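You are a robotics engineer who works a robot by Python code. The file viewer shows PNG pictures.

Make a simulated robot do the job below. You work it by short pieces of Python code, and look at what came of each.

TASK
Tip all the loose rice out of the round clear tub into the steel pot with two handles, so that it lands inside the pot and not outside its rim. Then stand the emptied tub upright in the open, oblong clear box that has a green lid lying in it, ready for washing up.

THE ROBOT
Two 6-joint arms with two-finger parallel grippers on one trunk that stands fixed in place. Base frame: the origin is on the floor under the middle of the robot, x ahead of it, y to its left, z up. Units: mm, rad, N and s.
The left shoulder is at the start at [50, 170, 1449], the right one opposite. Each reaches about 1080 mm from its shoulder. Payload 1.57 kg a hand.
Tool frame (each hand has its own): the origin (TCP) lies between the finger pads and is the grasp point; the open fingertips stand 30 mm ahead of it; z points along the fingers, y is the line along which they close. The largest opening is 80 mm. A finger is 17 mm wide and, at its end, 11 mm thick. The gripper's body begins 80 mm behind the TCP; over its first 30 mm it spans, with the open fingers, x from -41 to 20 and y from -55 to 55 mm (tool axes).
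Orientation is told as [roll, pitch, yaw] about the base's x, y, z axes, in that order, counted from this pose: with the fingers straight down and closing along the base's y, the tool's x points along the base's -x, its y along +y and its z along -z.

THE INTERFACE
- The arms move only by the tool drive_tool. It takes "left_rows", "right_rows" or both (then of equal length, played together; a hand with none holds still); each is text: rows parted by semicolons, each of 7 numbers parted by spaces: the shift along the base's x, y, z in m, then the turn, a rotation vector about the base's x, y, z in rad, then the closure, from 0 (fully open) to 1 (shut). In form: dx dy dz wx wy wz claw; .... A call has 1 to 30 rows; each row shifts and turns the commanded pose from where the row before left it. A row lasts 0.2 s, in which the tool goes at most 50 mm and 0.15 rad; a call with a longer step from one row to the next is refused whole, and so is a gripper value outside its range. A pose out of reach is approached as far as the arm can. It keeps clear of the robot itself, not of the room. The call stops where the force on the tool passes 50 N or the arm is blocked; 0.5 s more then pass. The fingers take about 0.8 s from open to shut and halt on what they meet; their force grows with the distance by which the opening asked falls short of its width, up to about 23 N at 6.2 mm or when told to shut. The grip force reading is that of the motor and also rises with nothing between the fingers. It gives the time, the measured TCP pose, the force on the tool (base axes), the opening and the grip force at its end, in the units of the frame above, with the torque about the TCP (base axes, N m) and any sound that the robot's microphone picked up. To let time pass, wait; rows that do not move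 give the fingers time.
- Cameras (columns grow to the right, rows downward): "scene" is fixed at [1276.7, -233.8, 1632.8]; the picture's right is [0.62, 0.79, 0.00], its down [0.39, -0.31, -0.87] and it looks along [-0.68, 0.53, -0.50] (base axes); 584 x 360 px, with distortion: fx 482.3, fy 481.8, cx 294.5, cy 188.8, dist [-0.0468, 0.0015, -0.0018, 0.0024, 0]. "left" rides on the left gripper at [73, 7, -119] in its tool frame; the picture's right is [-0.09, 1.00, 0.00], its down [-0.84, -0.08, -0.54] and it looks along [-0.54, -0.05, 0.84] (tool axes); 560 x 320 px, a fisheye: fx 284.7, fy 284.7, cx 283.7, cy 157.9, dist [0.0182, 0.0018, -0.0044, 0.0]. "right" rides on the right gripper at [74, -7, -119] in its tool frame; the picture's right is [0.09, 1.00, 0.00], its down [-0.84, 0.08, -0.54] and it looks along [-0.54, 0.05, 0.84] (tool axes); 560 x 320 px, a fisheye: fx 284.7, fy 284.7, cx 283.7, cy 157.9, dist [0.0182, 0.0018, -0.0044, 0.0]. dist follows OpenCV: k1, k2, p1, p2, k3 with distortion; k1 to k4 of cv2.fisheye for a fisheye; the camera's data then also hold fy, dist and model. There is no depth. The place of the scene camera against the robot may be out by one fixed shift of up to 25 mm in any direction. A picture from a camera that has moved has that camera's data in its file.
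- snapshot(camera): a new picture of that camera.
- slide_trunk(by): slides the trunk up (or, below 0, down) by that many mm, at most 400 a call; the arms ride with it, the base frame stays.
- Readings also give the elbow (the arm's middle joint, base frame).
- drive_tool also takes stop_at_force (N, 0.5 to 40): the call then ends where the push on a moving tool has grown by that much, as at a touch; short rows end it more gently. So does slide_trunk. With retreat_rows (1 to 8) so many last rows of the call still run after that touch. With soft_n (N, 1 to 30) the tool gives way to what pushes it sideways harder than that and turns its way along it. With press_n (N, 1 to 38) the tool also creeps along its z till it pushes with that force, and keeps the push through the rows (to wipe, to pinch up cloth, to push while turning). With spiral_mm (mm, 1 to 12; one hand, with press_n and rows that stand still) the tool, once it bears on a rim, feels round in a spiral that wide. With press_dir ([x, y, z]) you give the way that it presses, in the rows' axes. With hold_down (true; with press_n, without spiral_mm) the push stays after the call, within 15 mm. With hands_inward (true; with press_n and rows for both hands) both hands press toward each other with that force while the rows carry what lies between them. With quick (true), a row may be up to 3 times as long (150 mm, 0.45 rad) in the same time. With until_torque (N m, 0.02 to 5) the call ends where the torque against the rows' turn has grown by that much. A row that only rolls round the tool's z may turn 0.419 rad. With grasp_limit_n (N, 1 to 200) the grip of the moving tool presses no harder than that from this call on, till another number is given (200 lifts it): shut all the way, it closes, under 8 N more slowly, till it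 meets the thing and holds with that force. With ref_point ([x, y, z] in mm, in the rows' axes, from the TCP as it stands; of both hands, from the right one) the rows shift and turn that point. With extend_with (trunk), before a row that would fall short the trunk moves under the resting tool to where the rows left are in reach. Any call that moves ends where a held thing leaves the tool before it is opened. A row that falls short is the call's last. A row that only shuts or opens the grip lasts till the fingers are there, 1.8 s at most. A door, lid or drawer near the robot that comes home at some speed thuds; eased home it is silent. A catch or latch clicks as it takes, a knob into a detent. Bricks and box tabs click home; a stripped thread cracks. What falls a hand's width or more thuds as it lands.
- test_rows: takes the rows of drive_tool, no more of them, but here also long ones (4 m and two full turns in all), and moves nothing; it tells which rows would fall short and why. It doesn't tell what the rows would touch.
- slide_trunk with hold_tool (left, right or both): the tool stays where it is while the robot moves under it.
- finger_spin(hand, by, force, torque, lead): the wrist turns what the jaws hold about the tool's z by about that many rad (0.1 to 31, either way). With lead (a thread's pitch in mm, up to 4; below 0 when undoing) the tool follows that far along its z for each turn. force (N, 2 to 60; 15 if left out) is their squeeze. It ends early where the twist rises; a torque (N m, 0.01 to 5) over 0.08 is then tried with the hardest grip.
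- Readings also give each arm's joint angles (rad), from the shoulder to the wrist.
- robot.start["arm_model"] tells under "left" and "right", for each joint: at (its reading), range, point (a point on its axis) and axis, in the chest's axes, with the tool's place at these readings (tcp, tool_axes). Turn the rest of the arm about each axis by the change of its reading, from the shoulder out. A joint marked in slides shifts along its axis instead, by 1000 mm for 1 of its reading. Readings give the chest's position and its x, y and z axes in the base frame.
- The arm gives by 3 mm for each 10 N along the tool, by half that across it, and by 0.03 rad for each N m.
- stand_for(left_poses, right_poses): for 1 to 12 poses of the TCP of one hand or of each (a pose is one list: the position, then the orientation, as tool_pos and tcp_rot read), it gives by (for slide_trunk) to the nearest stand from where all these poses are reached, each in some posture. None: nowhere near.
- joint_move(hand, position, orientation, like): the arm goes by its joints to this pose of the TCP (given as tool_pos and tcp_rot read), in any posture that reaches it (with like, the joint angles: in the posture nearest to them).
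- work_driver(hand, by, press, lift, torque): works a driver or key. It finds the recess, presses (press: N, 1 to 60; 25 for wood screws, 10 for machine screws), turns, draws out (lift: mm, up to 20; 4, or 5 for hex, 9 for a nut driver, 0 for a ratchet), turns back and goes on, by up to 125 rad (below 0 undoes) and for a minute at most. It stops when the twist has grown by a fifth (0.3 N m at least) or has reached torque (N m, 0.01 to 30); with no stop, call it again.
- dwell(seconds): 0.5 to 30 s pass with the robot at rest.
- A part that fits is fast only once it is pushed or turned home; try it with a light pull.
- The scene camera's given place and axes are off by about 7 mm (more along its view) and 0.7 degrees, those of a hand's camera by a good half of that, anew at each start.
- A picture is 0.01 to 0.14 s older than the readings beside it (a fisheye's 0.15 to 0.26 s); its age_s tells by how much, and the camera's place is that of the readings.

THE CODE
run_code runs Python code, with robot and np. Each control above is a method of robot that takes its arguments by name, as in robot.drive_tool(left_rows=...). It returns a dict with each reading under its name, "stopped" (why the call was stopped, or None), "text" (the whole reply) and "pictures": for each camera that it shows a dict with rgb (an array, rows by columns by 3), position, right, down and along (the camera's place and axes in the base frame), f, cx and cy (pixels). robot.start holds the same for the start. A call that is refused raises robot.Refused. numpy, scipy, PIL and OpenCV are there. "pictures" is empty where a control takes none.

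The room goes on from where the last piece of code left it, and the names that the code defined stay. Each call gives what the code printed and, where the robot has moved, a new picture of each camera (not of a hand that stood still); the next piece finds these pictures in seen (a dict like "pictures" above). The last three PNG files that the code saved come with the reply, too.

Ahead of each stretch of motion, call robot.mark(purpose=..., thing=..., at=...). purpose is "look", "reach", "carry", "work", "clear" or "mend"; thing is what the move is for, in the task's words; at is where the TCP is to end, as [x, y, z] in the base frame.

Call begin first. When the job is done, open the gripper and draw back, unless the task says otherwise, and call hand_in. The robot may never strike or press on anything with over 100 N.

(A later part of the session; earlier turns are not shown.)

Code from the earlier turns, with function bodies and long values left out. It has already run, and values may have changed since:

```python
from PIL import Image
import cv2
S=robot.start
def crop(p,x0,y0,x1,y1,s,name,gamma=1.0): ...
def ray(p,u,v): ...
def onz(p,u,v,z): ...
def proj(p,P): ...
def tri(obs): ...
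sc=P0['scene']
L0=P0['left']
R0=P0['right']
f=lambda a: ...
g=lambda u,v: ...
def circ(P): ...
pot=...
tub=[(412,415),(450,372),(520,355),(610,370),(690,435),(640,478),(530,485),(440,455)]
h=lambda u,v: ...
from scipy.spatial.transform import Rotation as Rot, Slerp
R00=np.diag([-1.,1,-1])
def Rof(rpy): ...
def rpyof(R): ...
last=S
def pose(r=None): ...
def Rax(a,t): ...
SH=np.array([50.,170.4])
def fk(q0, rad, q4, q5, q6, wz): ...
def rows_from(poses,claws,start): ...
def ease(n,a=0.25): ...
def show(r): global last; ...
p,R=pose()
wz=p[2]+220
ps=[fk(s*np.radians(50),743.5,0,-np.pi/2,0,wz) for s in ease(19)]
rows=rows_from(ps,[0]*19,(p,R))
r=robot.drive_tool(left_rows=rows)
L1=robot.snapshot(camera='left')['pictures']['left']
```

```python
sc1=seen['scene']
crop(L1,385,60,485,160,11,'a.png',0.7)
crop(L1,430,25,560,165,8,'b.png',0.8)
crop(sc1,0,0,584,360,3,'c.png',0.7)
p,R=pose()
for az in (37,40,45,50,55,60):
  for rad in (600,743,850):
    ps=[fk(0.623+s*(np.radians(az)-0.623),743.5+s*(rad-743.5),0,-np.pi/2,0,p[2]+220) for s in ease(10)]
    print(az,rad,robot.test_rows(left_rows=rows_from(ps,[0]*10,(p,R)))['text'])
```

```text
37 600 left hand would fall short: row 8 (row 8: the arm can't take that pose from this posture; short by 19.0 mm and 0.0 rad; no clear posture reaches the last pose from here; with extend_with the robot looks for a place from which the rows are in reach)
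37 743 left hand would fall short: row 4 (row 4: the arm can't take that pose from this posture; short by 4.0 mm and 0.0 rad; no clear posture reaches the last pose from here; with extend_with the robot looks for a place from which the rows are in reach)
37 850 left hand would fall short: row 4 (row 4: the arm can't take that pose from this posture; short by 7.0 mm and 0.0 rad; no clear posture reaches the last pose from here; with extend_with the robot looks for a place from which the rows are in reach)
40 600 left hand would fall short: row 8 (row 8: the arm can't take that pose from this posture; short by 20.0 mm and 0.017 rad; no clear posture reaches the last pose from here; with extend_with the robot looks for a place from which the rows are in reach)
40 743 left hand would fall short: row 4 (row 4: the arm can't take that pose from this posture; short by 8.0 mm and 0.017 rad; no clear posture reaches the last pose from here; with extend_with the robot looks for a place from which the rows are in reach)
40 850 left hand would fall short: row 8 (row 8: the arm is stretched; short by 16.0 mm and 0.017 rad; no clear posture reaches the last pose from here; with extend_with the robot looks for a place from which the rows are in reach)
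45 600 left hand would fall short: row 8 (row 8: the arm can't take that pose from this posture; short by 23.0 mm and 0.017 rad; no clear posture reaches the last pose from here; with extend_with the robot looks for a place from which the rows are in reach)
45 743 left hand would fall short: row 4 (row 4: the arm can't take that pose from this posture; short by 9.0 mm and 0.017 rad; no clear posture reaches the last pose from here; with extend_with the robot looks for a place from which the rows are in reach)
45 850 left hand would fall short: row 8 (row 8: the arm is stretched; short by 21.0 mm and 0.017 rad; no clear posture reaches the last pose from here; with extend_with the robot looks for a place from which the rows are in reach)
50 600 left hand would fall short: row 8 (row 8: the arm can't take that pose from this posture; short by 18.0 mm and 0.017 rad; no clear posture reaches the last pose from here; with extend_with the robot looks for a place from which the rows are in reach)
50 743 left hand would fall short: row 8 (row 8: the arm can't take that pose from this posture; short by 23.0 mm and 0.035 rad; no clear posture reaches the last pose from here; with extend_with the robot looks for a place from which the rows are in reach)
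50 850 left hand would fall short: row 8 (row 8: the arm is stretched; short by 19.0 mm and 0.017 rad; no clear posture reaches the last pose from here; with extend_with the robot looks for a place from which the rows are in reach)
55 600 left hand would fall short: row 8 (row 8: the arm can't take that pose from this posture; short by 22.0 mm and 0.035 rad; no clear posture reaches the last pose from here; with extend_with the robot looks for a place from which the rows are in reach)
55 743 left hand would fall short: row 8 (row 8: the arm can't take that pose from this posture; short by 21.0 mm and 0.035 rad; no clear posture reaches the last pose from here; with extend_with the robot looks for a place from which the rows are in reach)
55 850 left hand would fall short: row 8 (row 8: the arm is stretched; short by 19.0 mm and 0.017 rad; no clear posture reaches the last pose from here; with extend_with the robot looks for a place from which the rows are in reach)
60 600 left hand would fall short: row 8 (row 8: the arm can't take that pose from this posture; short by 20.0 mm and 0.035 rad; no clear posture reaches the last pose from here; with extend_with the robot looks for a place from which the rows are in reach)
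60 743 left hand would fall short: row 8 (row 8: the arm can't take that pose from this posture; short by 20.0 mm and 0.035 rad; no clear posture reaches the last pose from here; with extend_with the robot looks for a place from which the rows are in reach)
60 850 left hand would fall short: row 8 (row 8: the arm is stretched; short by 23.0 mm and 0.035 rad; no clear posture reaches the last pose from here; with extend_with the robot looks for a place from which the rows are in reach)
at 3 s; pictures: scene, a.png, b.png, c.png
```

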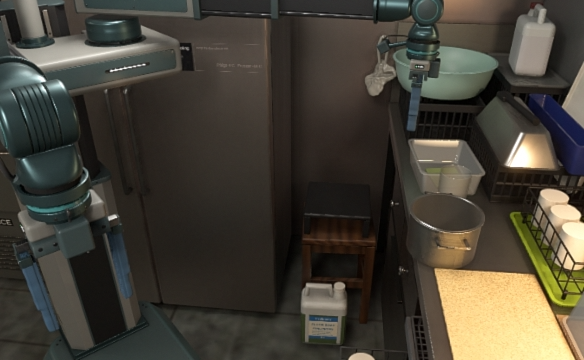

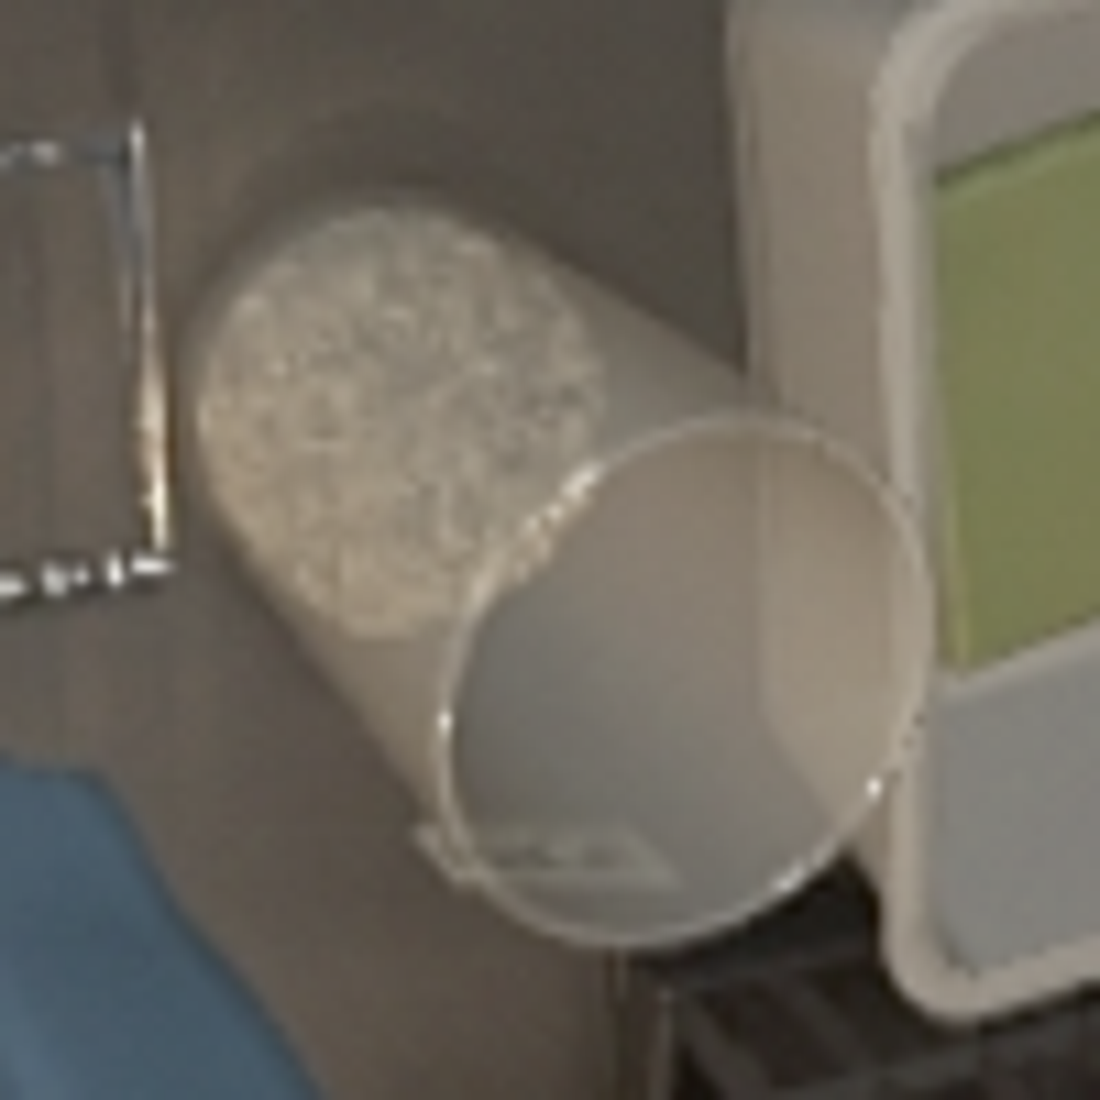

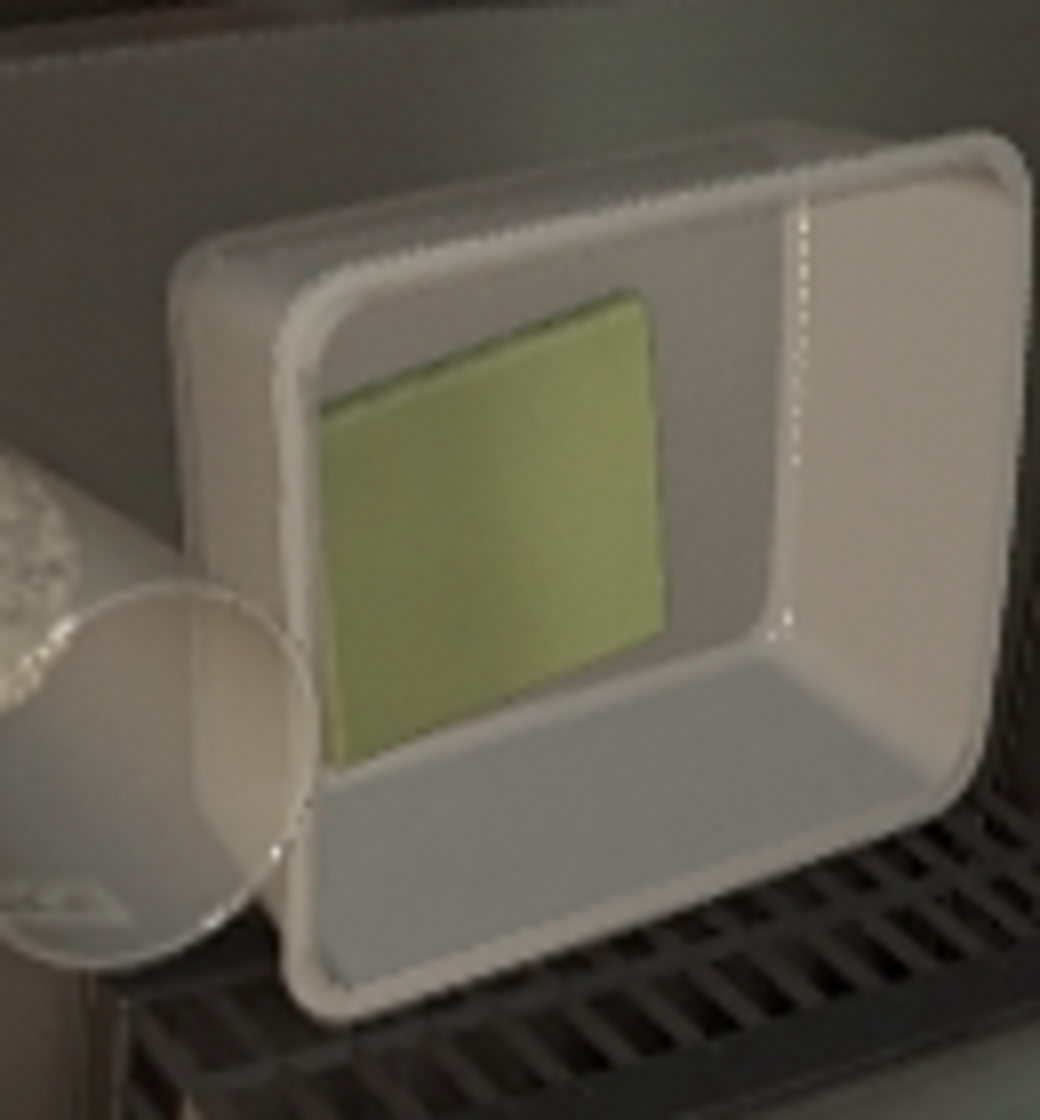

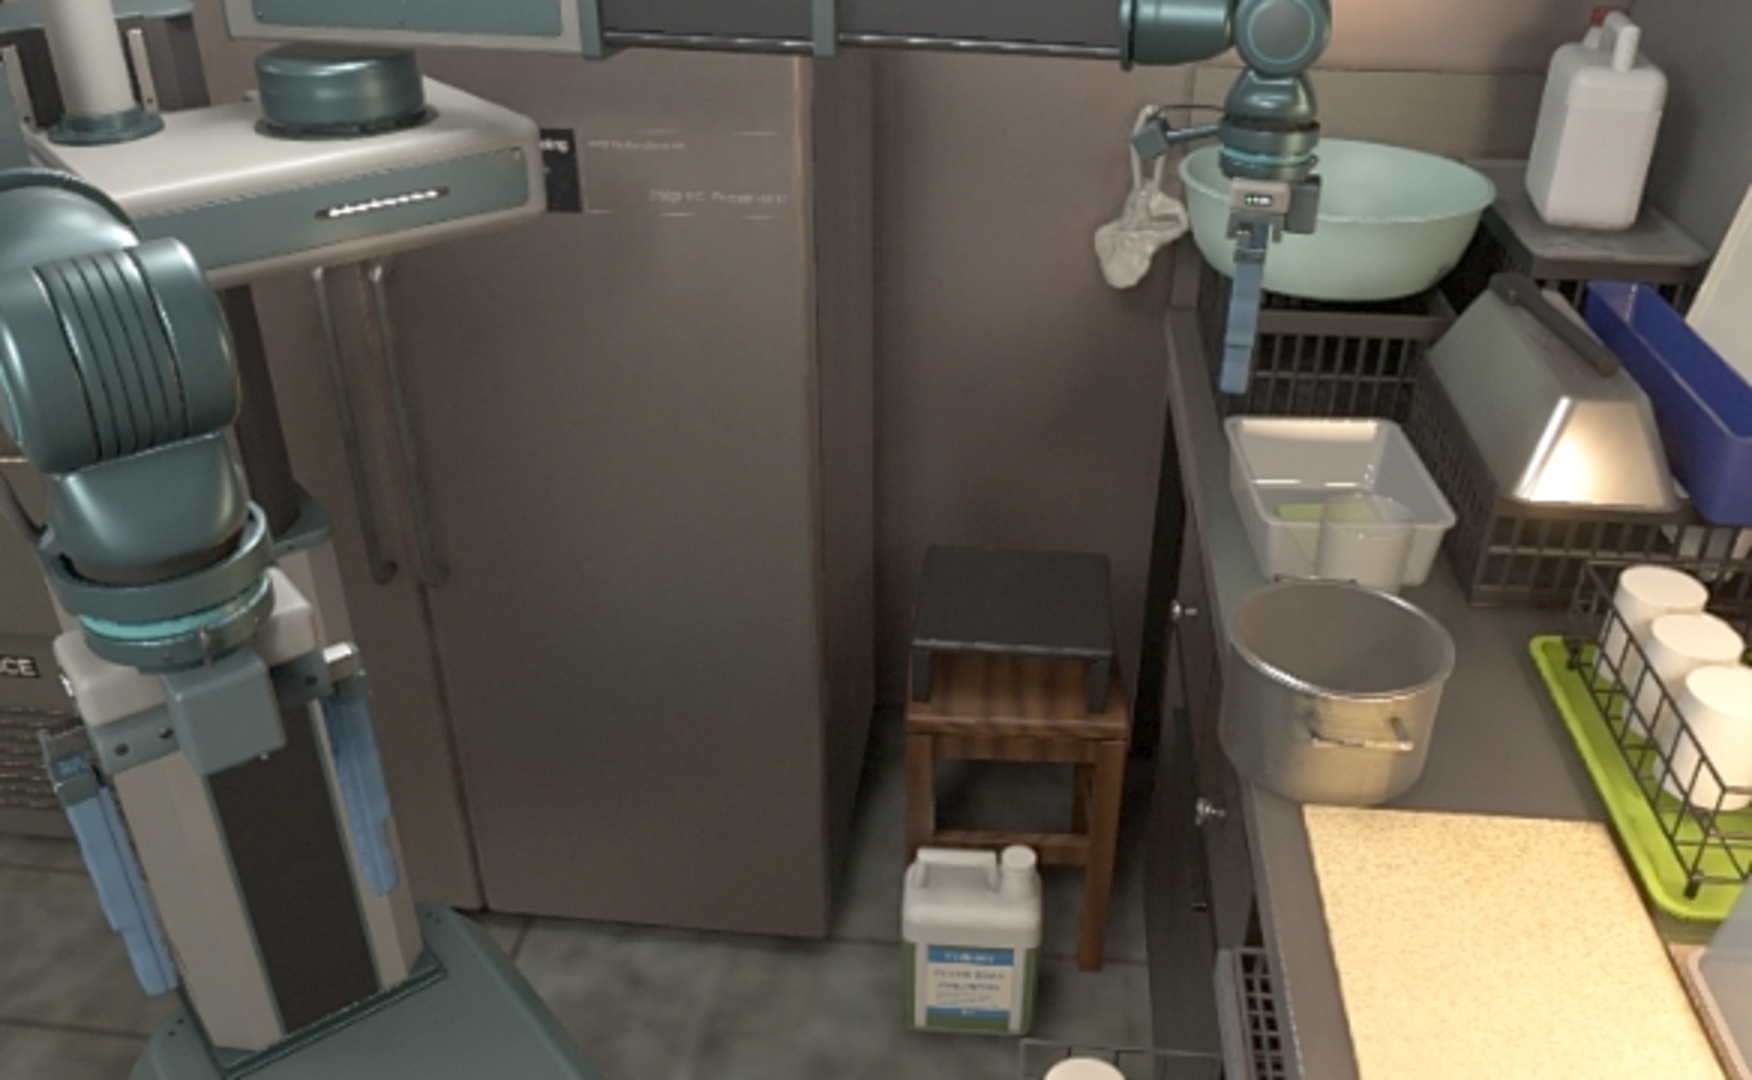

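```python
def T(rows): 
    try: return robot.test_rows(left_rows=rows)['text']
    except Exception as e: return 'REF '+str(e)
print(T(';'.join(['0 0 0 0 0 0 0']*20)))
for dz in (-20,-10,-5,-3,-2,-1,0,1,2,3,5,10):
    print(dz,T(f'0 0 {dz/1000} 0 0 0 0;'+';'.join(['-0.01 0.014 0 0 0 0.023 0']*15))[:150])
print(T('-0.13 0.135 0 0 0 0.25 0'))
print(T(';'.join(['0.008 0.006 0 0 0 0 0']*12)))
print(T(';'.join(['-0.008 -0.006 0 0 0 0 0']*20)))
print(T(';'.join(['0 0 0 0 0 0.1 0']*20)))
print(T(';'.join(['0 0 -0.005 0 0 0 0']*20)))
```

```text
every row is in reach
-20 left hand would fall short: row 1, 14 (row 1: the arm can't take that pose from this posture; short by 18.0 mm and 0.0 rad; no clear posture reaches t
-10 left hand would fall short: row 1, 13 (row 1: the arm can't take that pose from this posture; short by 9.0 mm and 0.0 rad; no clear posture reaches th
-5 left hand would fall short: row 1, 13 (row 1: the arm can't take that pose from this posture; short by 4.0 mm and 0.0 rad; no clear posture reaches th
-3 left hand would fall short: row 16 (row 16: the arm can't take that pose from this posture; short by 9.0 mm and 0.017 rad; another posture of the arm 
-2 left hand would fall short: row 14 (row 14: the arm can't take that pose from this posture; short by 8.0 mm and 0.017 rad; another posture of the arm 
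-1 left hand would fall short: row 13 (row 13: the arm can't take that pose from this posture; short by 18.0 mm and 0.017 rad; no clear posture reaches t
0 left hand would fall short: row 8, 16 (row 8: the arm can't take that pose from this posture; short by 16.0 mm and 0.017 rad; no clear posture reaches
1 left hand would fall short: row 2, 14 (row 2: the arm can't take that pose from this posture; short by 17.0 mm and 0.017 rad; no clear posture reaches
2 left hand would fall short: row 1, 13 (row 1: the arm can't take that pose from this posture; short by 3.0 mm and 0.0 rad; no clear posture reaches th
3 left hand would fall short: row 1, 13 (row 1: the arm can't take that pose from this posture; short by 4.0 mm and 0.0 rad; no clear posture reaches th
5 left hand would fall short: row 1, 13 (row 1: the arm can't take that pose from this posture; short by 6.0 mm and 0.0 rad; no clear posture reaches th
10 left hand would fall short: row 1, 13 (row 1: the arm can't take that pose from this posture; short by 11.0 mm and 0.0 rad; no clear posture reaches t
left hand would fall short: row 1 (row 1: the arm can't take that pose from this posture; short by 117.0 mm and 0.157 rad; no clear posture reaches the last pose from here; with extend_with the robot looks for a place from which the rows are in reach)
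left hand would fall short: row 4 (row 4: the arm can't take that pose from this posture; short by 10.0 mm and 0.0 rad; no clear posture reaches the last pose from here; with extend_with the robot looks for a place from which the rows are in reach)
left hand would fall short: row 4, 16 (row 4: the arm can't take that pose from this posture; short by 11.0 mm and 0.0 rad; no clear posture reaches the last pose from here; with extend_with the robot looks for a place from which the rows are in reach)
left hand would fall short: row 4 (row 4: the arm can't take that pose from this posture; short by 3.0 mm and 0.052 rad; no clear posture reaches the last pose from here; with extend_with the robot looks for a place from which the rows are in reach)
left hand would fall short: row 1, 2, 3, 4, 5, 6, 7, 8, 9, 10, 11, 12, 13, 14, 15, 16, 17, 18, 19, 20 (row 1: the arm can't take that pose from this posture; short by 4.0 mm and 0.0 rad; no clear posture reaches the last pose from here; with extend_with the robot looks for a place from which the rows are in reach)
at 3 s; pictures: scene
```

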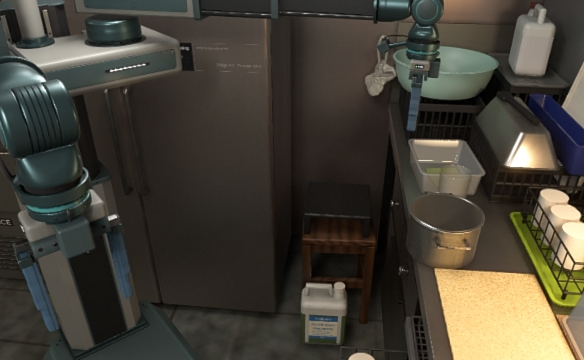

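```python
import time, re
def Ts(rows):
    t=T(rows)
    m=re.search(r'short: row ([\d, ]+) \(.*?short by ([\d.]+) mm and ([\d.]+)',t)
    return m.groups() if m else t[:40]
t0=time.time()
for name,row in [('tiny','0.0001 0 0 0 0 0 0'),('rad1','-0.0008 -0.0006 0 0 0 0 0'),('rad5','-0.004 -0.003 0 0 0 0 0'),('rad10','-0.008 -0.006 0 0 0 0 0'),('yaw.02','0 0 0 0 0 0.02 0'),('yaw.1','0 0 0 0 0 0.09 0'),('yaw-.1','0 0 0 0 0 -0.09 0')]:
    print(name,[(dz,Ts(f'0 0 {dz/1000} 0 0 0 0;'+';'.join([row]*29))) for dz in (-3,-2,-1,0,1)])
print(time.time()-t0)
```

```text
tiny [(-3, 'every row is in reach'), (-2, 'every row is in reach'), (-1, 'every row is in reach'), (0, 'every row is in reach'), (1, ('2', '3.0', '0.0'))]
rad1 [(-3, 'every row is in reach'), (-2, 'every row is in reach'), (-1, 'every row is in reach'), (0, 'every row is in reach'), (1, ('2', '3.0', '0.0'))]
rad5 [(-3, 'every row is in reach'), (-2, ('16', '5.0', '0.0')), (-1, ('13', '6.0', '0.0')), (0, ('7', '5.0', '0.0')), (1, ('2, 16', '6.0', '0.0'))]
rad10 [(-3, 'every row is in reach'), (-2, ('14', '11.0', '0.0')), (-1, ('13', '10.0', '0.0')), (0, ('8', '11.0', '0.0')), (1, ('2, 16', '11.0', '0.0'))]
yaw.02 [(-3, 'every row is in reach'), (-2, 'every row is in reach'), (-1, 'every row is in reach'), (0, 'every row is in reach'), (1, ('2', '3.0', '0.017'))]
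yaw.1 [(-3, 'every row is in reach'), (-2, 'every row is in reach'), (-1, ('13', '3.0', '0.087')), (0, ('7', '3.0', '0.087')), (1, ('2', '3.0', '0.087'))]
yaw-.1 [(-3, 'every row is in reach'), (-2, 'every row is in reach'), (-1, ('13', '3.0', '0.087')), (0, ('7', '3.0', '0.087')), (1, ('2', '3.0', '0.087'))]
13.335564136505127
at 3 s; pictures: scene
```

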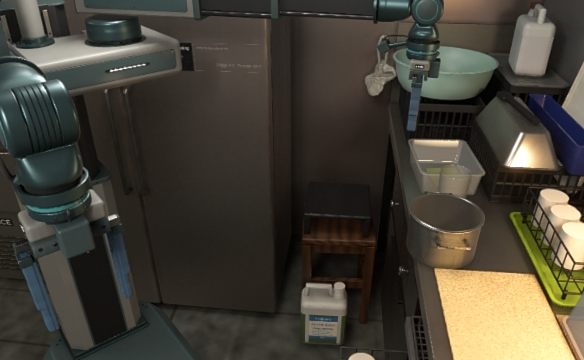

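```python
crop(L1,230,35,410,195,7,'a.png',0.8)
print({k:v for k,v in L1.items() if k!='rgb'})
print('board',tri([(L1,f(890),f(563)),(L0,*h(786,772))]), tri([(L1,f(161),f(472)),(L0,f(915),f(620))]))
print('handle',tri([(L1,f(720),f(324)),(L0,*h(628,298))]),tri([(L1,f(764),f(435)),(L0,*h(742,524))]))
a1=lambda u,v:(385+(u+.5)/11-.5,60+(v+.5)/11-.5)
rim=[(445,720),(470,610),(520,540),(585,478),(660,432),(740,415),(820,435),(890,490),(928,580),(920,700),(873,788),(790,882),(700,930),(610,945),(520,915),(462,840)]
rice=[(200,410),(225,310),(300,235),(400,203),(500,235),(580,320),(605,400),(380,637),(310,610),(235,520)]
for z in (970,980,990,1000,1010,1020,1030):
    print(z,circ([onz(L1,*a1(*q),z) for q in rim])[:2],circ([onz(sc,*g(*q),z) for q in tub])[:2])
for z in (845,855,865,875):
    print('rice',z,circ([onz(L1,*a1(*q),z) for q in rice]))
```

```text
{'position': array([ 593.3,  565.8, 1345.8]), 'right': array([-0.5,  0.9, -0. ]), 'down': array([0.7, 0.4, 0.5]), 'along': array([ 0.5,  0.3, -0.8]), 'f': 284.7, 'cx': 283.7, 'cy': 157.9, 'fy': 284.7, 'dist': array([ 0.,  0., -0.,  0.]), 'model': 'fisheye', 'age_s': 0.165}
board (array([925.4, 790.6, 839.1]), [array([ 0.2, -1.1]), array([0.4, 0.9])]) (array([1193.4,  185.9,  833.6]), [array([-0. ,  0.2]), array([-0.1, -0.2])])
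handle (array([775.9, 589.8, 928. ]), [array([ 0.3, -1.5]), array([0.5, 1.3])]) (array([825. , 641.6, 928.9]), [array([ 0.2, -0.9]), array([0.3, 0.8])])
970 (array([609., 879.]), np.float64(42.680414608373525)) (array([588.1, 906.3]), np.float64(45.37903869863368))
980 (array([608.6, 870.6]), np.float64(41.54469309137594)) (array([598.4, 889.1]), np.float64(44.69438210993351))
990 (array([608.2, 862.3]), np.float64(40.40897157440761)) (array([608.8, 871.9]), np.float64(44.00972552124781))
1000 (array([607.7, 854. ]), np.float64(39.27325005742363)) (array([619.2, 854.7]), np.float64(43.32506893254772))
1010 (array([607.3, 845.6]), np.float64(38.13752854043788)) (array([629.6, 837.5]), np.float64(42.6404123438503))
1020 (array([606.9, 837.3]), np.float64(37.00180702344388)) (array([640. , 820.3]), np.float64(41.955755755150115))
1030 (array([606.5, 829. ]), np.float64(35.866085506458724)) (array([650.4, 803.1]), np.float64(41.27109916646537))
rice 845 (array([609.6, 889.3]), np.float64(41.151582141436876), array([-0.2,  2.3,  1.8,  0.3, -2.6, -1.5,  1.7,  2.7, -0.9, -4.2]))
rice 855 (array([609.3, 882.8]), np.float64(40.32986524562091), array([-0.2,  2.2,  1.7,  0.3, -2.5, -1.4,  1.6,  2.7, -0.9, -4.1]))
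rice 865 (array([608.9, 876.4]), np.float64(39.50814834983497), array([-0.2,  2.2,  1.7,  0.3, -2.5, -1.4,  1.6,  2.6, -0.8, -4. ]))
rice 875 (array([608.6, 869.9]), np.float64(38.68643145402381), array([-0.2,  2.1,  1.6,  0.3, -2.4, -1.4,  1.6,  2.6, -0.8, -3.9]))
at 3 s; pictures: a.png
```

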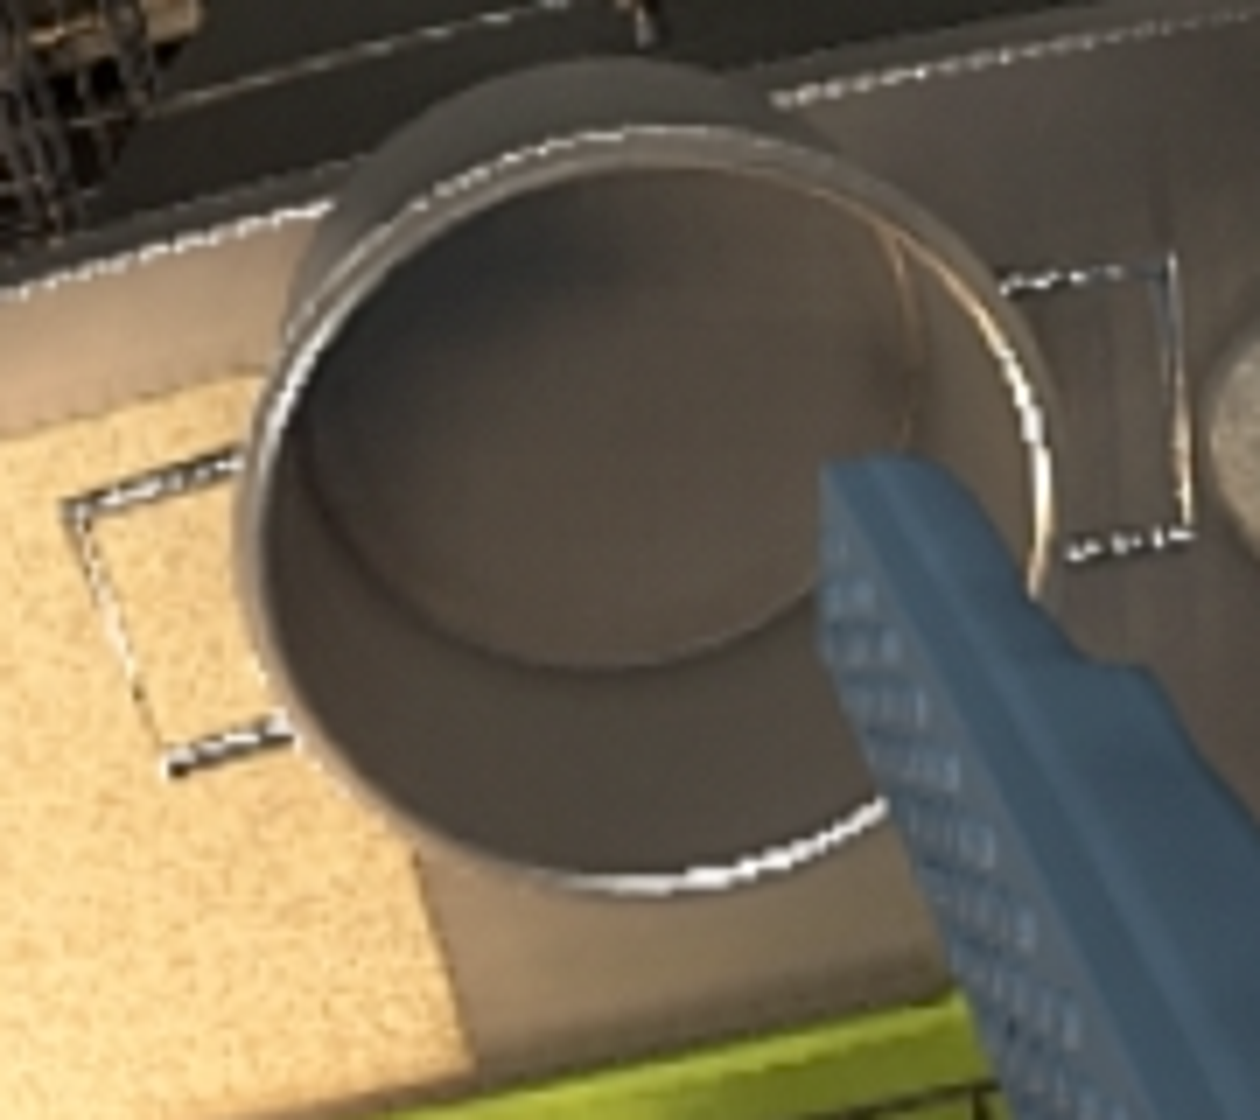

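```python
crop(L0,170,90,390,160,6,'a.png',0.7)
crop(sc1,395,50,440,140,12,'b.png',0.7)
crop(sc,260,150,345,235,12,'c.png',0.7)
p1,R1=pose()
for nm,cam,(p_,R_) in [('L0',L0,pose(S)),('sc',sc,pose(S)),('sc1',sc1,(p1,R1))]:
    pts=[p_+R_@np.array([x,y,30]) for y in (-40,40) for x in (-8.5,8.5)]
    print(nm,proj(cam,pts).tolist())
```

```text
L0 [[218.39079193571814, 144.23131329084848], [212.58508977380868, 118.85593372989274], [351.7354276056854, 133.69664770825378], [352.4542672586515, 107.25033668229285]]
sc [[290.12189339725376, 238.5011113151238], [283.4267602259299, 233.40806385269264], [329.39939843768053, 220.49345644729982], [322.48796476949383, 215.93958464052736]]
sc1 [[419.1860783966814, 139.97380956647618], [411.29040305255194, 139.04173243228811], [421.3724444752862, 126.45098881041837], [413.94046133278516, 125.61978993766814]]
at 3 s; pictures: a.png, b.png, c.png
```

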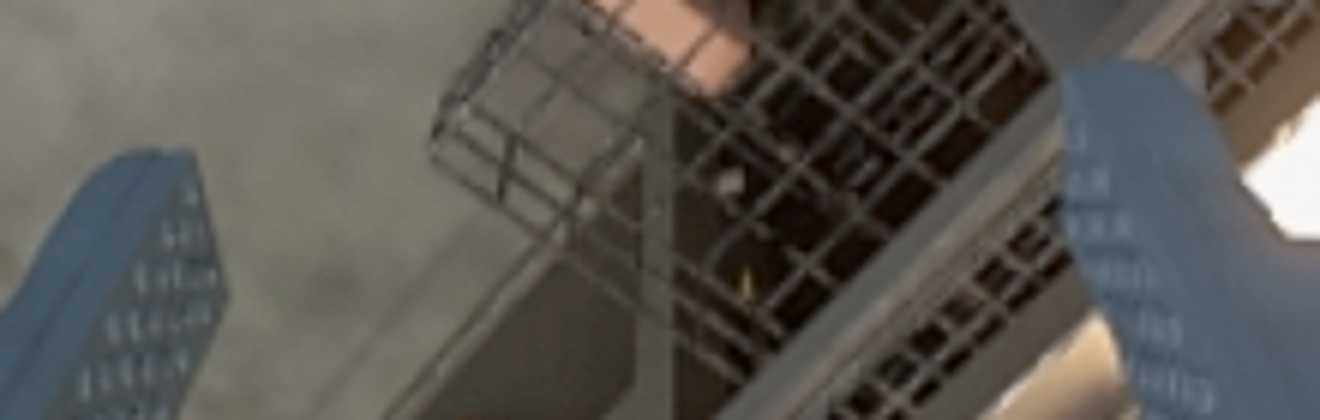

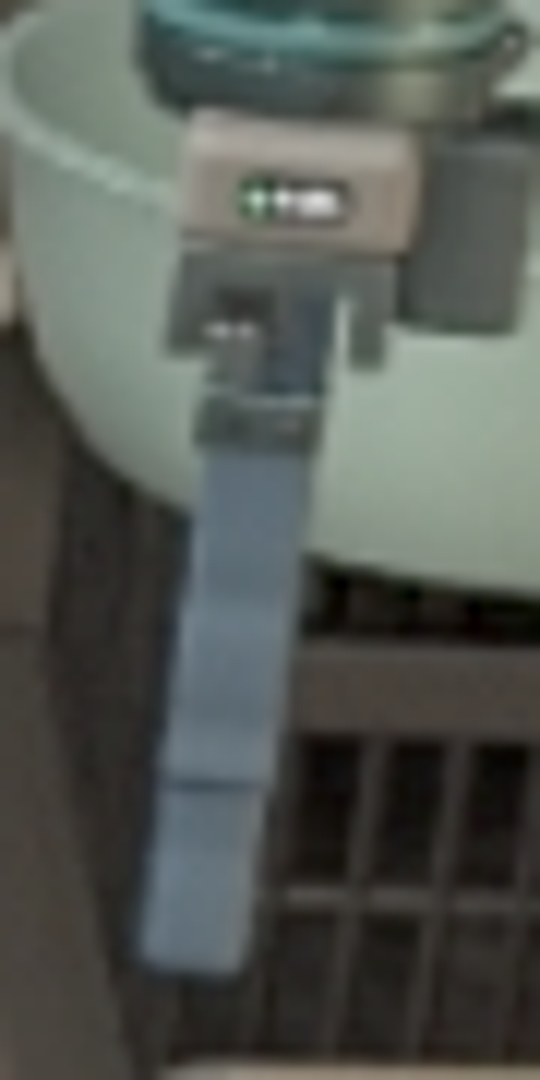

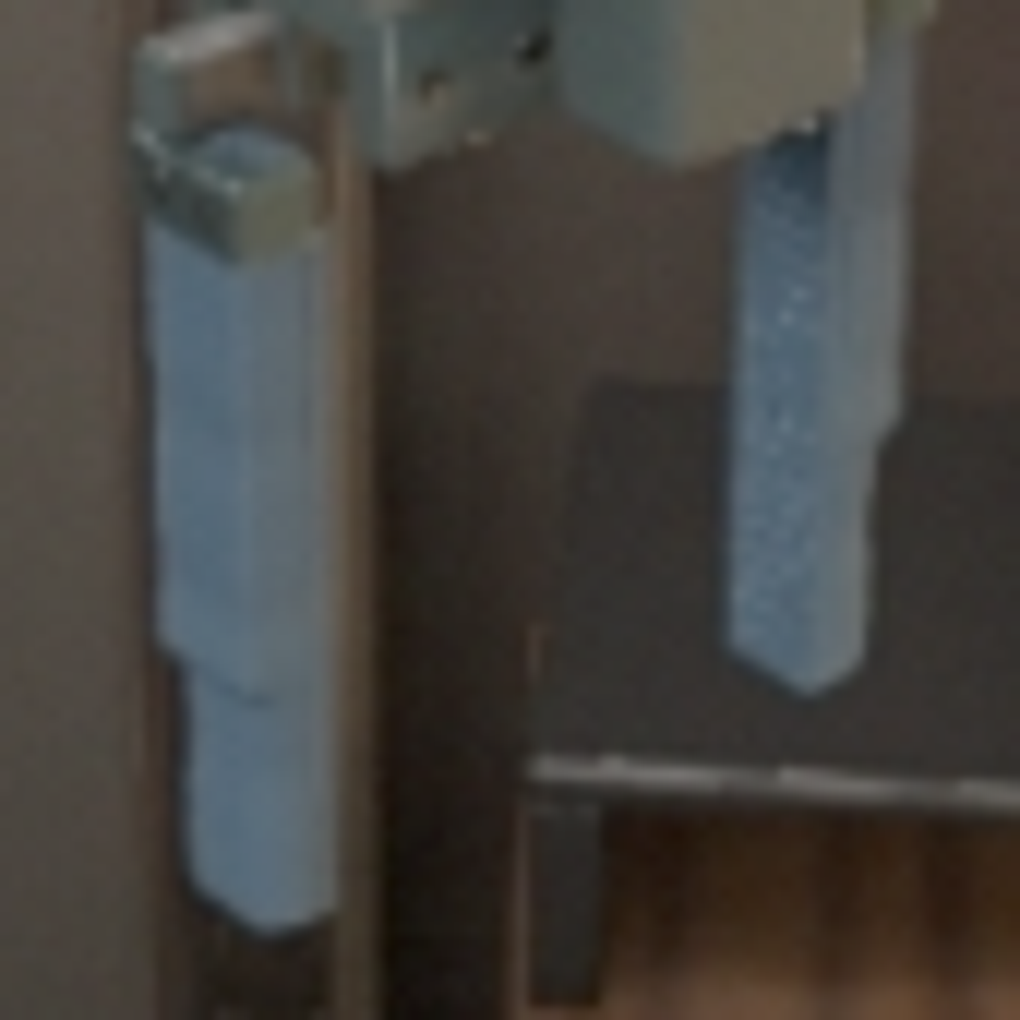

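```python
from scipy.optimize import least_squares
np.set_printoptions(precision=2,suppress=True)
a7=lambda u,v:(230+(u+.5)/7-.5,35+(v+.5)/7-.5)
b8=lambda u,v:(430+(u+.5)/8-.5,25+(v+.5)/8-.5)
F=lambda u,v:(f(u),f(v))
def adj(cam,x):
    A=np.stack([cam['right'],cam['down'],cam['along']],1)
    U,_,Vt=np.linalg.svd(A);A=U@Vt
    B=A@Rot.from_rotvec(x[3:6]).as_matrix()
    c=dict(cam);c['position']=cam['position']+A@x[:3];c['right'],c['down'],c['along']=B.T;return c
cams={'L0':(L0,'L'),'L1':(L1,'L'),'R0':(R0,'R'),'sc':(sc,'S')}
pts={
'b1':{'L0':h(786,772),'L1':F(890,563),'sc':F(1604,824)},
'b2':{'L0':h(484,152),'sc':F(1305,806)},
'b3':{'L0':F(915,620),'L1':F(161,472)},
'hA':{'L0':h(628,298),'L1':a7(72,510),'sc':g(392,1100)},
'hB':{'L0':h(742,524),'L1':a7(175,770),'sc':g(678,1112)},
'hC':{'L1':a7(1172,265),'sc':g(277,605)},
'hD':{'L1':a7(1188,535),'sc':g(508,620)},
'mp':{'L0':F(1147,122),'R0':F(1427,243),'L1':F(555,172)},
'mw':{'L1':F(582,56),'R0':F(1440,140)},
'door':{'R0':F(782,28),'L0':F(530,76)},
'k1':{'L1':F(960,98),'sc':F(1203,808)},
'k2':{'L1':F(1400,33),'sc':F(1176,608)},
'lid1':{'L1':b8(638,295),'sc':g(272,390)},
'cup1':{'L1':F(963,740),'sc':F(1729,693)},
'cup2':{'L1':F(1076,718),'sc':F(1697,637)},
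'corner':{'L0':F(848,620),'L1':F(125,447)},
}
p0,R0_=pose(S)
known=[('L0',p0+R0_@[8.5,-40,30],(201.8,114.3)),('L0',p0+R0_@[-8.5,-40,30],(208,138.8)),('L0',p0+R0_@[8.5,40,30],(346.8,101.3)),('L0',p0+R0_@[-8.5,40,30],(346.6,128.5)),
('sc',p0+R0_@[8.5,40,30],(260+728/12-.5,150+645/12-.5)),('sc',p0+R0_@[-8.5,40,30],(260+808/12-.5,150+697/12-.5)),('sc',p0+R0_@[-8.5,-40,30],(260+335/12-.5,150+908/12-.5)),
('sc',p1+R1@[8.5,-49,30],(395+138/12-.5,50+970/12-.5)),('sc',p1+R1@[-8.5,-49,30],(395+243/12-.5,50+976/12-.5))]
def bundle(useF=1.0):
    names=list(pts);X0=[tri([(cams[c][0],*uv) for c,uv in pts[n].items()])[0] for n in names]
    def res(x):
        cal={'L':x[0:6],'R':x[6:12],'S':x[12:18]}
        C={k:adj(c,cal[t]) for k,(c,t) in cams.items()}
        r=[]
        for i,n in enumerate(names):
            for c,uv in pts[n].items(): r+=list((proj(C[c],x[18+3*i:21+3*i])[0]-uv)/0.7)
        for c,X,uv in known: r+=list((proj(C[c],X)[0]-uv)/1.5*useF)
        for t in 'LR': r+=list(cal[t][:3]/3)+list(cal[t][3:]/0.005)
        r+=list(cal['S'][:3]/14)+list(cal['S'][3:]/0.009)
        return np.array(r)
    s=least_squares(res,np.r_[np.zeros(18),np.ravel(X0)],loss='soft_l1',x_scale='jac')
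    return s,names
for u in (0.0,1.0):
    s,names=bundle(u);x=s.x
    print('cost',s.cost,'L',x[:3],np.degrees(x[3:6]),'S',x[12:15],np.degrees(x[15:18]))
    for i,n in enumerate(names):print(n,x[18+3*i:21+3*i])
    print(np.round(s.fun,1))
    l1=adj(L1,x[:6]);s0=adj(sc,x[12:18])
    for z in (960,970,980,990):
        print(z,circ([onz(l1,*a1(*q),z) for q in rim])[:2],circ([onz(s0,*g(*q),z) for q in tub])[:2])
```

```text
cost 8.452297026403523 L [2.93 1.6  1.27] [ 0.03 -0.06  0.15] S [-6.49 15.46 12.81] [-0.27  0.67  0.29]
b1 [931.94 797.7  833.15]
b2 [756.08 631.49 825.32]
b3 [1194.66  187.43  832.83]
hA [777.93 593.5  925.87]
hB [827.93 646.1  926.09]
hC [598.78 776.1  925.55]
hD [648.71 823.38 925.1 ]
mp [850.49 418.48 632.62]
mw [747.17 397.49 630.99]
door [ 782.18 -250.81  219.21]
k1 [625.28 674.51 717.26]
k2 [367.51 933.78 716.34]
lid1 [ 415.76 1023.62  843.46]
cup1 [966.75 875.27 950.53]
cup2 [911.17 936.4  949.62]
corner [1200.17  132.64  822.33]
[-0.4  1.4  0.5 -0.1 -0.5 -0.1  0.7  0.2 -0.6  0.6 -0.2 -0.8 -0.2  1.
  0.2  0.6  0.  -0.8  0.2 -0.  -0.1  0.2  0.1  0.1 -0.3  0.  -0.1 -0.3
  0.6 -0.1  0.   0.2 -0.3  0.1 -0.7 -0.2  0.4 -0.1  0.1  0.5  0.  -0.1
 -0.   0.1  0.  -0.1  0.   0.1  0.   0.  -0.   0.  -0.  -0.7  1.3 -0.
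  0.   0.  -0.   0.  -0.2 -0.6  0.4 -0.4  0.1  0.2 -0.2  0.2 -0.1 -0.2
 -0.1  0.3  0.   0.   0.   0.   0.   0.   0.   0.   0.   0.   0.   0.
  0.   0.   0.  -0.   0.   0.   1.   0.5  0.4  0.1 -0.2  0.5  0.5 -0.
 -0.4  0.3  1.2  0.3 -0.5  1.1  0.9 -0.5  1.3  0.6]
960 (array([610.33, 890.79]), np.float64(43.802580332799586)) (array([613.85, 884.97]), np.float64(44.17812150781423))
970 (array([609.9 , 882.45]), np.float64(42.666549483377274)) (array([623.9 , 867.79]), np.float64(43.50158311502169))
980 (array([609.47, 874.11]), np.float64(41.530518633960675)) (array([633.95, 850.61]), np.float64(42.82504472223581))
990 (array([609.03, 865.78]), np.float64(40.39448778454018)) (array([644.  , 833.43]), np.float64(42.14850632945831))
cost 10.838621844987372 L [4.8  2.44 5.5 ] [ 0.02 -0.05  0.08] S [-2.61 16.62  4.15] [-0.29  0.55  0.51]
b1 [935.84 802.67 826.5 ]
b2 [758.88 634.11 820.35]
b3 [1199.67  189.33  827.79]
hA [780.69 596.79 920.89]
hB [831.01 649.8  920.83]
hC [600.44 779.7  921.25]
hD [650.56 827.6  920.19]
mp [853.83 420.98 626.66]
mw [749.82 399.85 625.22]
door [ 786.05 -253.87  205.5 ]
k1 [626.92 677.67 711.3 ]
k2 [368.37 937.26 711.46]
lid1 [ 416.69 1027.69  838.81]
cup1 [971.28 881.21 944.35]
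cup2 [915.21 942.83 943.34]
corner [1205.22  134.32  817.31]
[-0.6  1.5  0.6 -0.1 -0.5 -0.2  0.6  0.2 -0.5  0.5 -0.2 -0.8 -0.2  1.
  0.3  0.4 -0.  -0.7  0.2  0.1 -0.   0.2  0.1  0.2 -0.4  0.1 -0.  -0.2
  0.4 -0.1  0.1  0.3 -0.5  0.2 -0.6 -0.3  0.3 -0.1  0.1  0.6  0.  -0.1
 -0.   0.1 -0.   0.  -0.  -0.  -0.  -0.2  0.2 -0.  -0.  -0.7  1.5 -0.
  0.   0.1 -0.2  0.1 -0.2 -0.5  0.4 -0.4  0.1  0.3 -0.2  0.2 -0.1 -0.2
 -0.1  0.3  0.3 -0.4  0.5  0.7 -0.3 -0.3 -0.4  0.  -0.3 -0.  -0.1 -0.
  0.1  0.2  0.9 -0.6  0.3 -0.3  1.6  0.8  1.8  0.1 -0.2  0.3  0.4  0.1
 -0.2 -0.1  0.8  0.2 -0.2  1.2  0.3 -0.6  1.1  1. ]
960 (array([611.62, 891.1 ]), np.float64(43.4310579183319)) (array([620.35, 882.4 ]), np.float64(44.14111436077838))
970 (array([611.19, 882.77]), np.float64(42.29550268926984)) (array([630.39, 865.32]), np.float64(43.468579783087776))
980 (array([610.77, 874.44]), np.float64(41.1599474601965)) (array([640.42, 848.24]), np.float64(42.796045205409065))
990 (array([610.34, 866.11]), np.float64(40.02439223113273)) (array([650.45, 831.15]), np.float64(42.12351062773452))
at 3 s; pictures: none, as the robot has not moved
```

```python
calL=np.array([4.2,2.2,4.0,0.0004,-0.0009,0.0018]); calL=s.x[:6].copy(); calS=s.x[12:18].copy()
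l1=adj(L1,calL);s0=adj(sc,calS);l0=adj(L0,calL)
def ring(c,r,z,n=90): t=np.linspace(0,2*np.pi,n);return np.c_[c[0]+r*np.cos(t),c[1]+r*np.sin(t),np.full(n,z)]
def over(cam,curves,box,s_,name,gamma=0.7):
    x0,y0,x1,y1=box
    a=(255*(cam['rgb']/255.)**gamma).astype(np.uint8)
    im=np.array(Image.fromarray(a).crop(box).resize(((x1-x0)*s_,(y1-y0)*s_),Image.BICUBIC))
    cols=[(255,0,0),(0,255,0),(0,160,255),(255,255,0),(255,0,255),(0,255,255)]
    for i,c in enumerate(curves):
        uv=(proj(cam,c)+.5-[x0,y0])*s_-.5
        for q in uv:
            if np.all(np.abs(q)<1e4): cv2.circle(im,(int(round(q[0])),int(round(q[1]))),1,cols[i%6],-1)
    Image.fromarray(im).save(name)
for z in (945,950,955): print(z,circ([onz(l1,*a1(*q),z) for q in rim])[:2],circ([onz(s0,*g(*q),z) for q in tub])[:2])
prim=[(240,540),(255,420),(330,290),(450,178),(640,122),(800,145),(930,215),(1020,330),(1055,480),(880,825),(760,880),(620,898),(480,868),(350,795),(275,690)]
for z in (930,940,950): print('pot',z,circ([onz(l1,*a7(*q),z) for q in prim])[:2],circ([onz(s0,*g(*q),z) for q in pot])[:2])
c=circ([onz(l1,*a1(*q),951) for q in rim])
over(l1,[ring(c[0],c[1],951),ring(c[0],40,820),ring(c[0],36,820),ring(c[0],40,840)],(385,60,485,160),11,'a.png')
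over(s0,[ring(c[0],c[1],951),ring(c[0],40,820),ring(c[0],42,885)],(425,150,485,215),16,'b.png')
for z in (910,920,930):
    print(z,[onz(l1,*b8(*q),z) for q in [(272,350),(290,980),(400,255),(960,132),(1030,200),(985,750),(930,815),(350,1020)]])
    print(z,[onz(s0,*g(*q),z) for q in [(112,125),(630,130),(820,455),(245,450)]])
print('lid',[onz(l1,*b8(*q),835) for q in [(322,410),(638,292),(665,630),(340,770)]])
print('floor',[onz(l1,*b8(*q),824) for q in [(790,200),(770,640),(340,785),(180,270),(790,125),(195,800)]])
```

```text
945 (array([612.27, 903.6 ]), np.float64(45.13439076193583)) (array([605.3 , 908.03]), np.float64(45.149916227313184))
950 (array([612.05, 899.43]), np.float64(44.5666131473979)) (array([610.32, 899.48]), np.float64(44.813648938456964))
955 (array([611.84, 895.27]), np.float64(43.998835532856155)) (array([615.34, 890.94]), np.float64(44.477381649627645))
pot 930 (array([718.3 , 714.82]), np.float64(95.30419058710271)) (array([708.15, 725.73]), np.float64(95.16045487565748))
pot 940 (array([715.31, 711.37]), np.float64(92.99359212837058)) (array([716.47, 711.68]), np.float64(93.77396281142953))
pot 950 (array([712.33, 707.92]), np.float64(90.68299366964378)) (array([724.78, 697.62]), np.float64(92.38747074720926))
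910 [array([519.27, 885.71, 910.  ]), array([ 627.59, 1013.19,  910.  ]), array([481.71, 898.7 , 910.  ]), array([ 334.95, 1024.27,  910.  ]), array([ 325.76, 1061.31,  910.  ]), array([ 432.13, 1186.13,  910.  ]), array([ 459.23, 1183.48,  910.  ]), array([ 625.11, 1040.41,  910.  ])]
910 [array([ 316.01, 1042.73,  910.  ]), array([ 447.14, 1197.05,  910.  ]), array([ 643.27, 1018.83,  910.  ]), array([517.37, 870.01, 910.  ])]
920 [array([521.02, 878.47, 920.  ]), array([ 626.84, 1003.  ,  920.  ]), array([484.33, 891.16, 920.  ]), array([ 340.97, 1013.82,  920.  ]), array([ 331.99, 1050.  ,  920.  ]), array([ 435.9 , 1171.94,  920.  ]), array([ 462.37, 1169.35,  920.  ]), array([ 624.42, 1029.59,  920.  ])]
920 [array([ 329.64, 1024.59,  920.  ]), array([ 458.92, 1176.72,  920.  ]), array([ 652.27, 1001.02,  920.  ]), array([528.15, 854.32, 920.  ])]
930 [array([522.78, 871.23, 930.  ]), array([626.1 , 992.81, 930.  ]), array([486.96, 883.61, 930.  ]), array([ 346.99, 1003.38,  930.  ]), array([ 338.22, 1038.7 ,  930.  ]), array([ 439.67, 1157.75,  930.  ]), array([ 465.51, 1155.23,  930.  ]), array([ 623.72, 1018.77,  930.  ])]
930 [array([ 343.27, 1006.45,  930.  ]), array([ 470.69, 1156.39,  930.  ]), array([661.27, 983.22, 930.  ]), array([538.93, 838.62, 930.  ])]
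lid [array([507.93, 964.67, 835.  ]), array([ 414.66, 1030.32,  835.  ]), array([ 474.39, 1120.55,  835.  ]), array([ 576.99, 1049.7 ,  835.  ])]
floor [array([ 350.92, 1069.16,  824.  ]), array([ 445.19, 1175.15,  824.  ]), array([ 579.84, 1063.89,  824.  ]), array([506.11, 909.95, 824.  ]), array([ 335.82, 1052.62,  824.  ]), array([ 611.91, 1023.47,  824.  ])]
at 3 s; pictures: a.png, b.png
```

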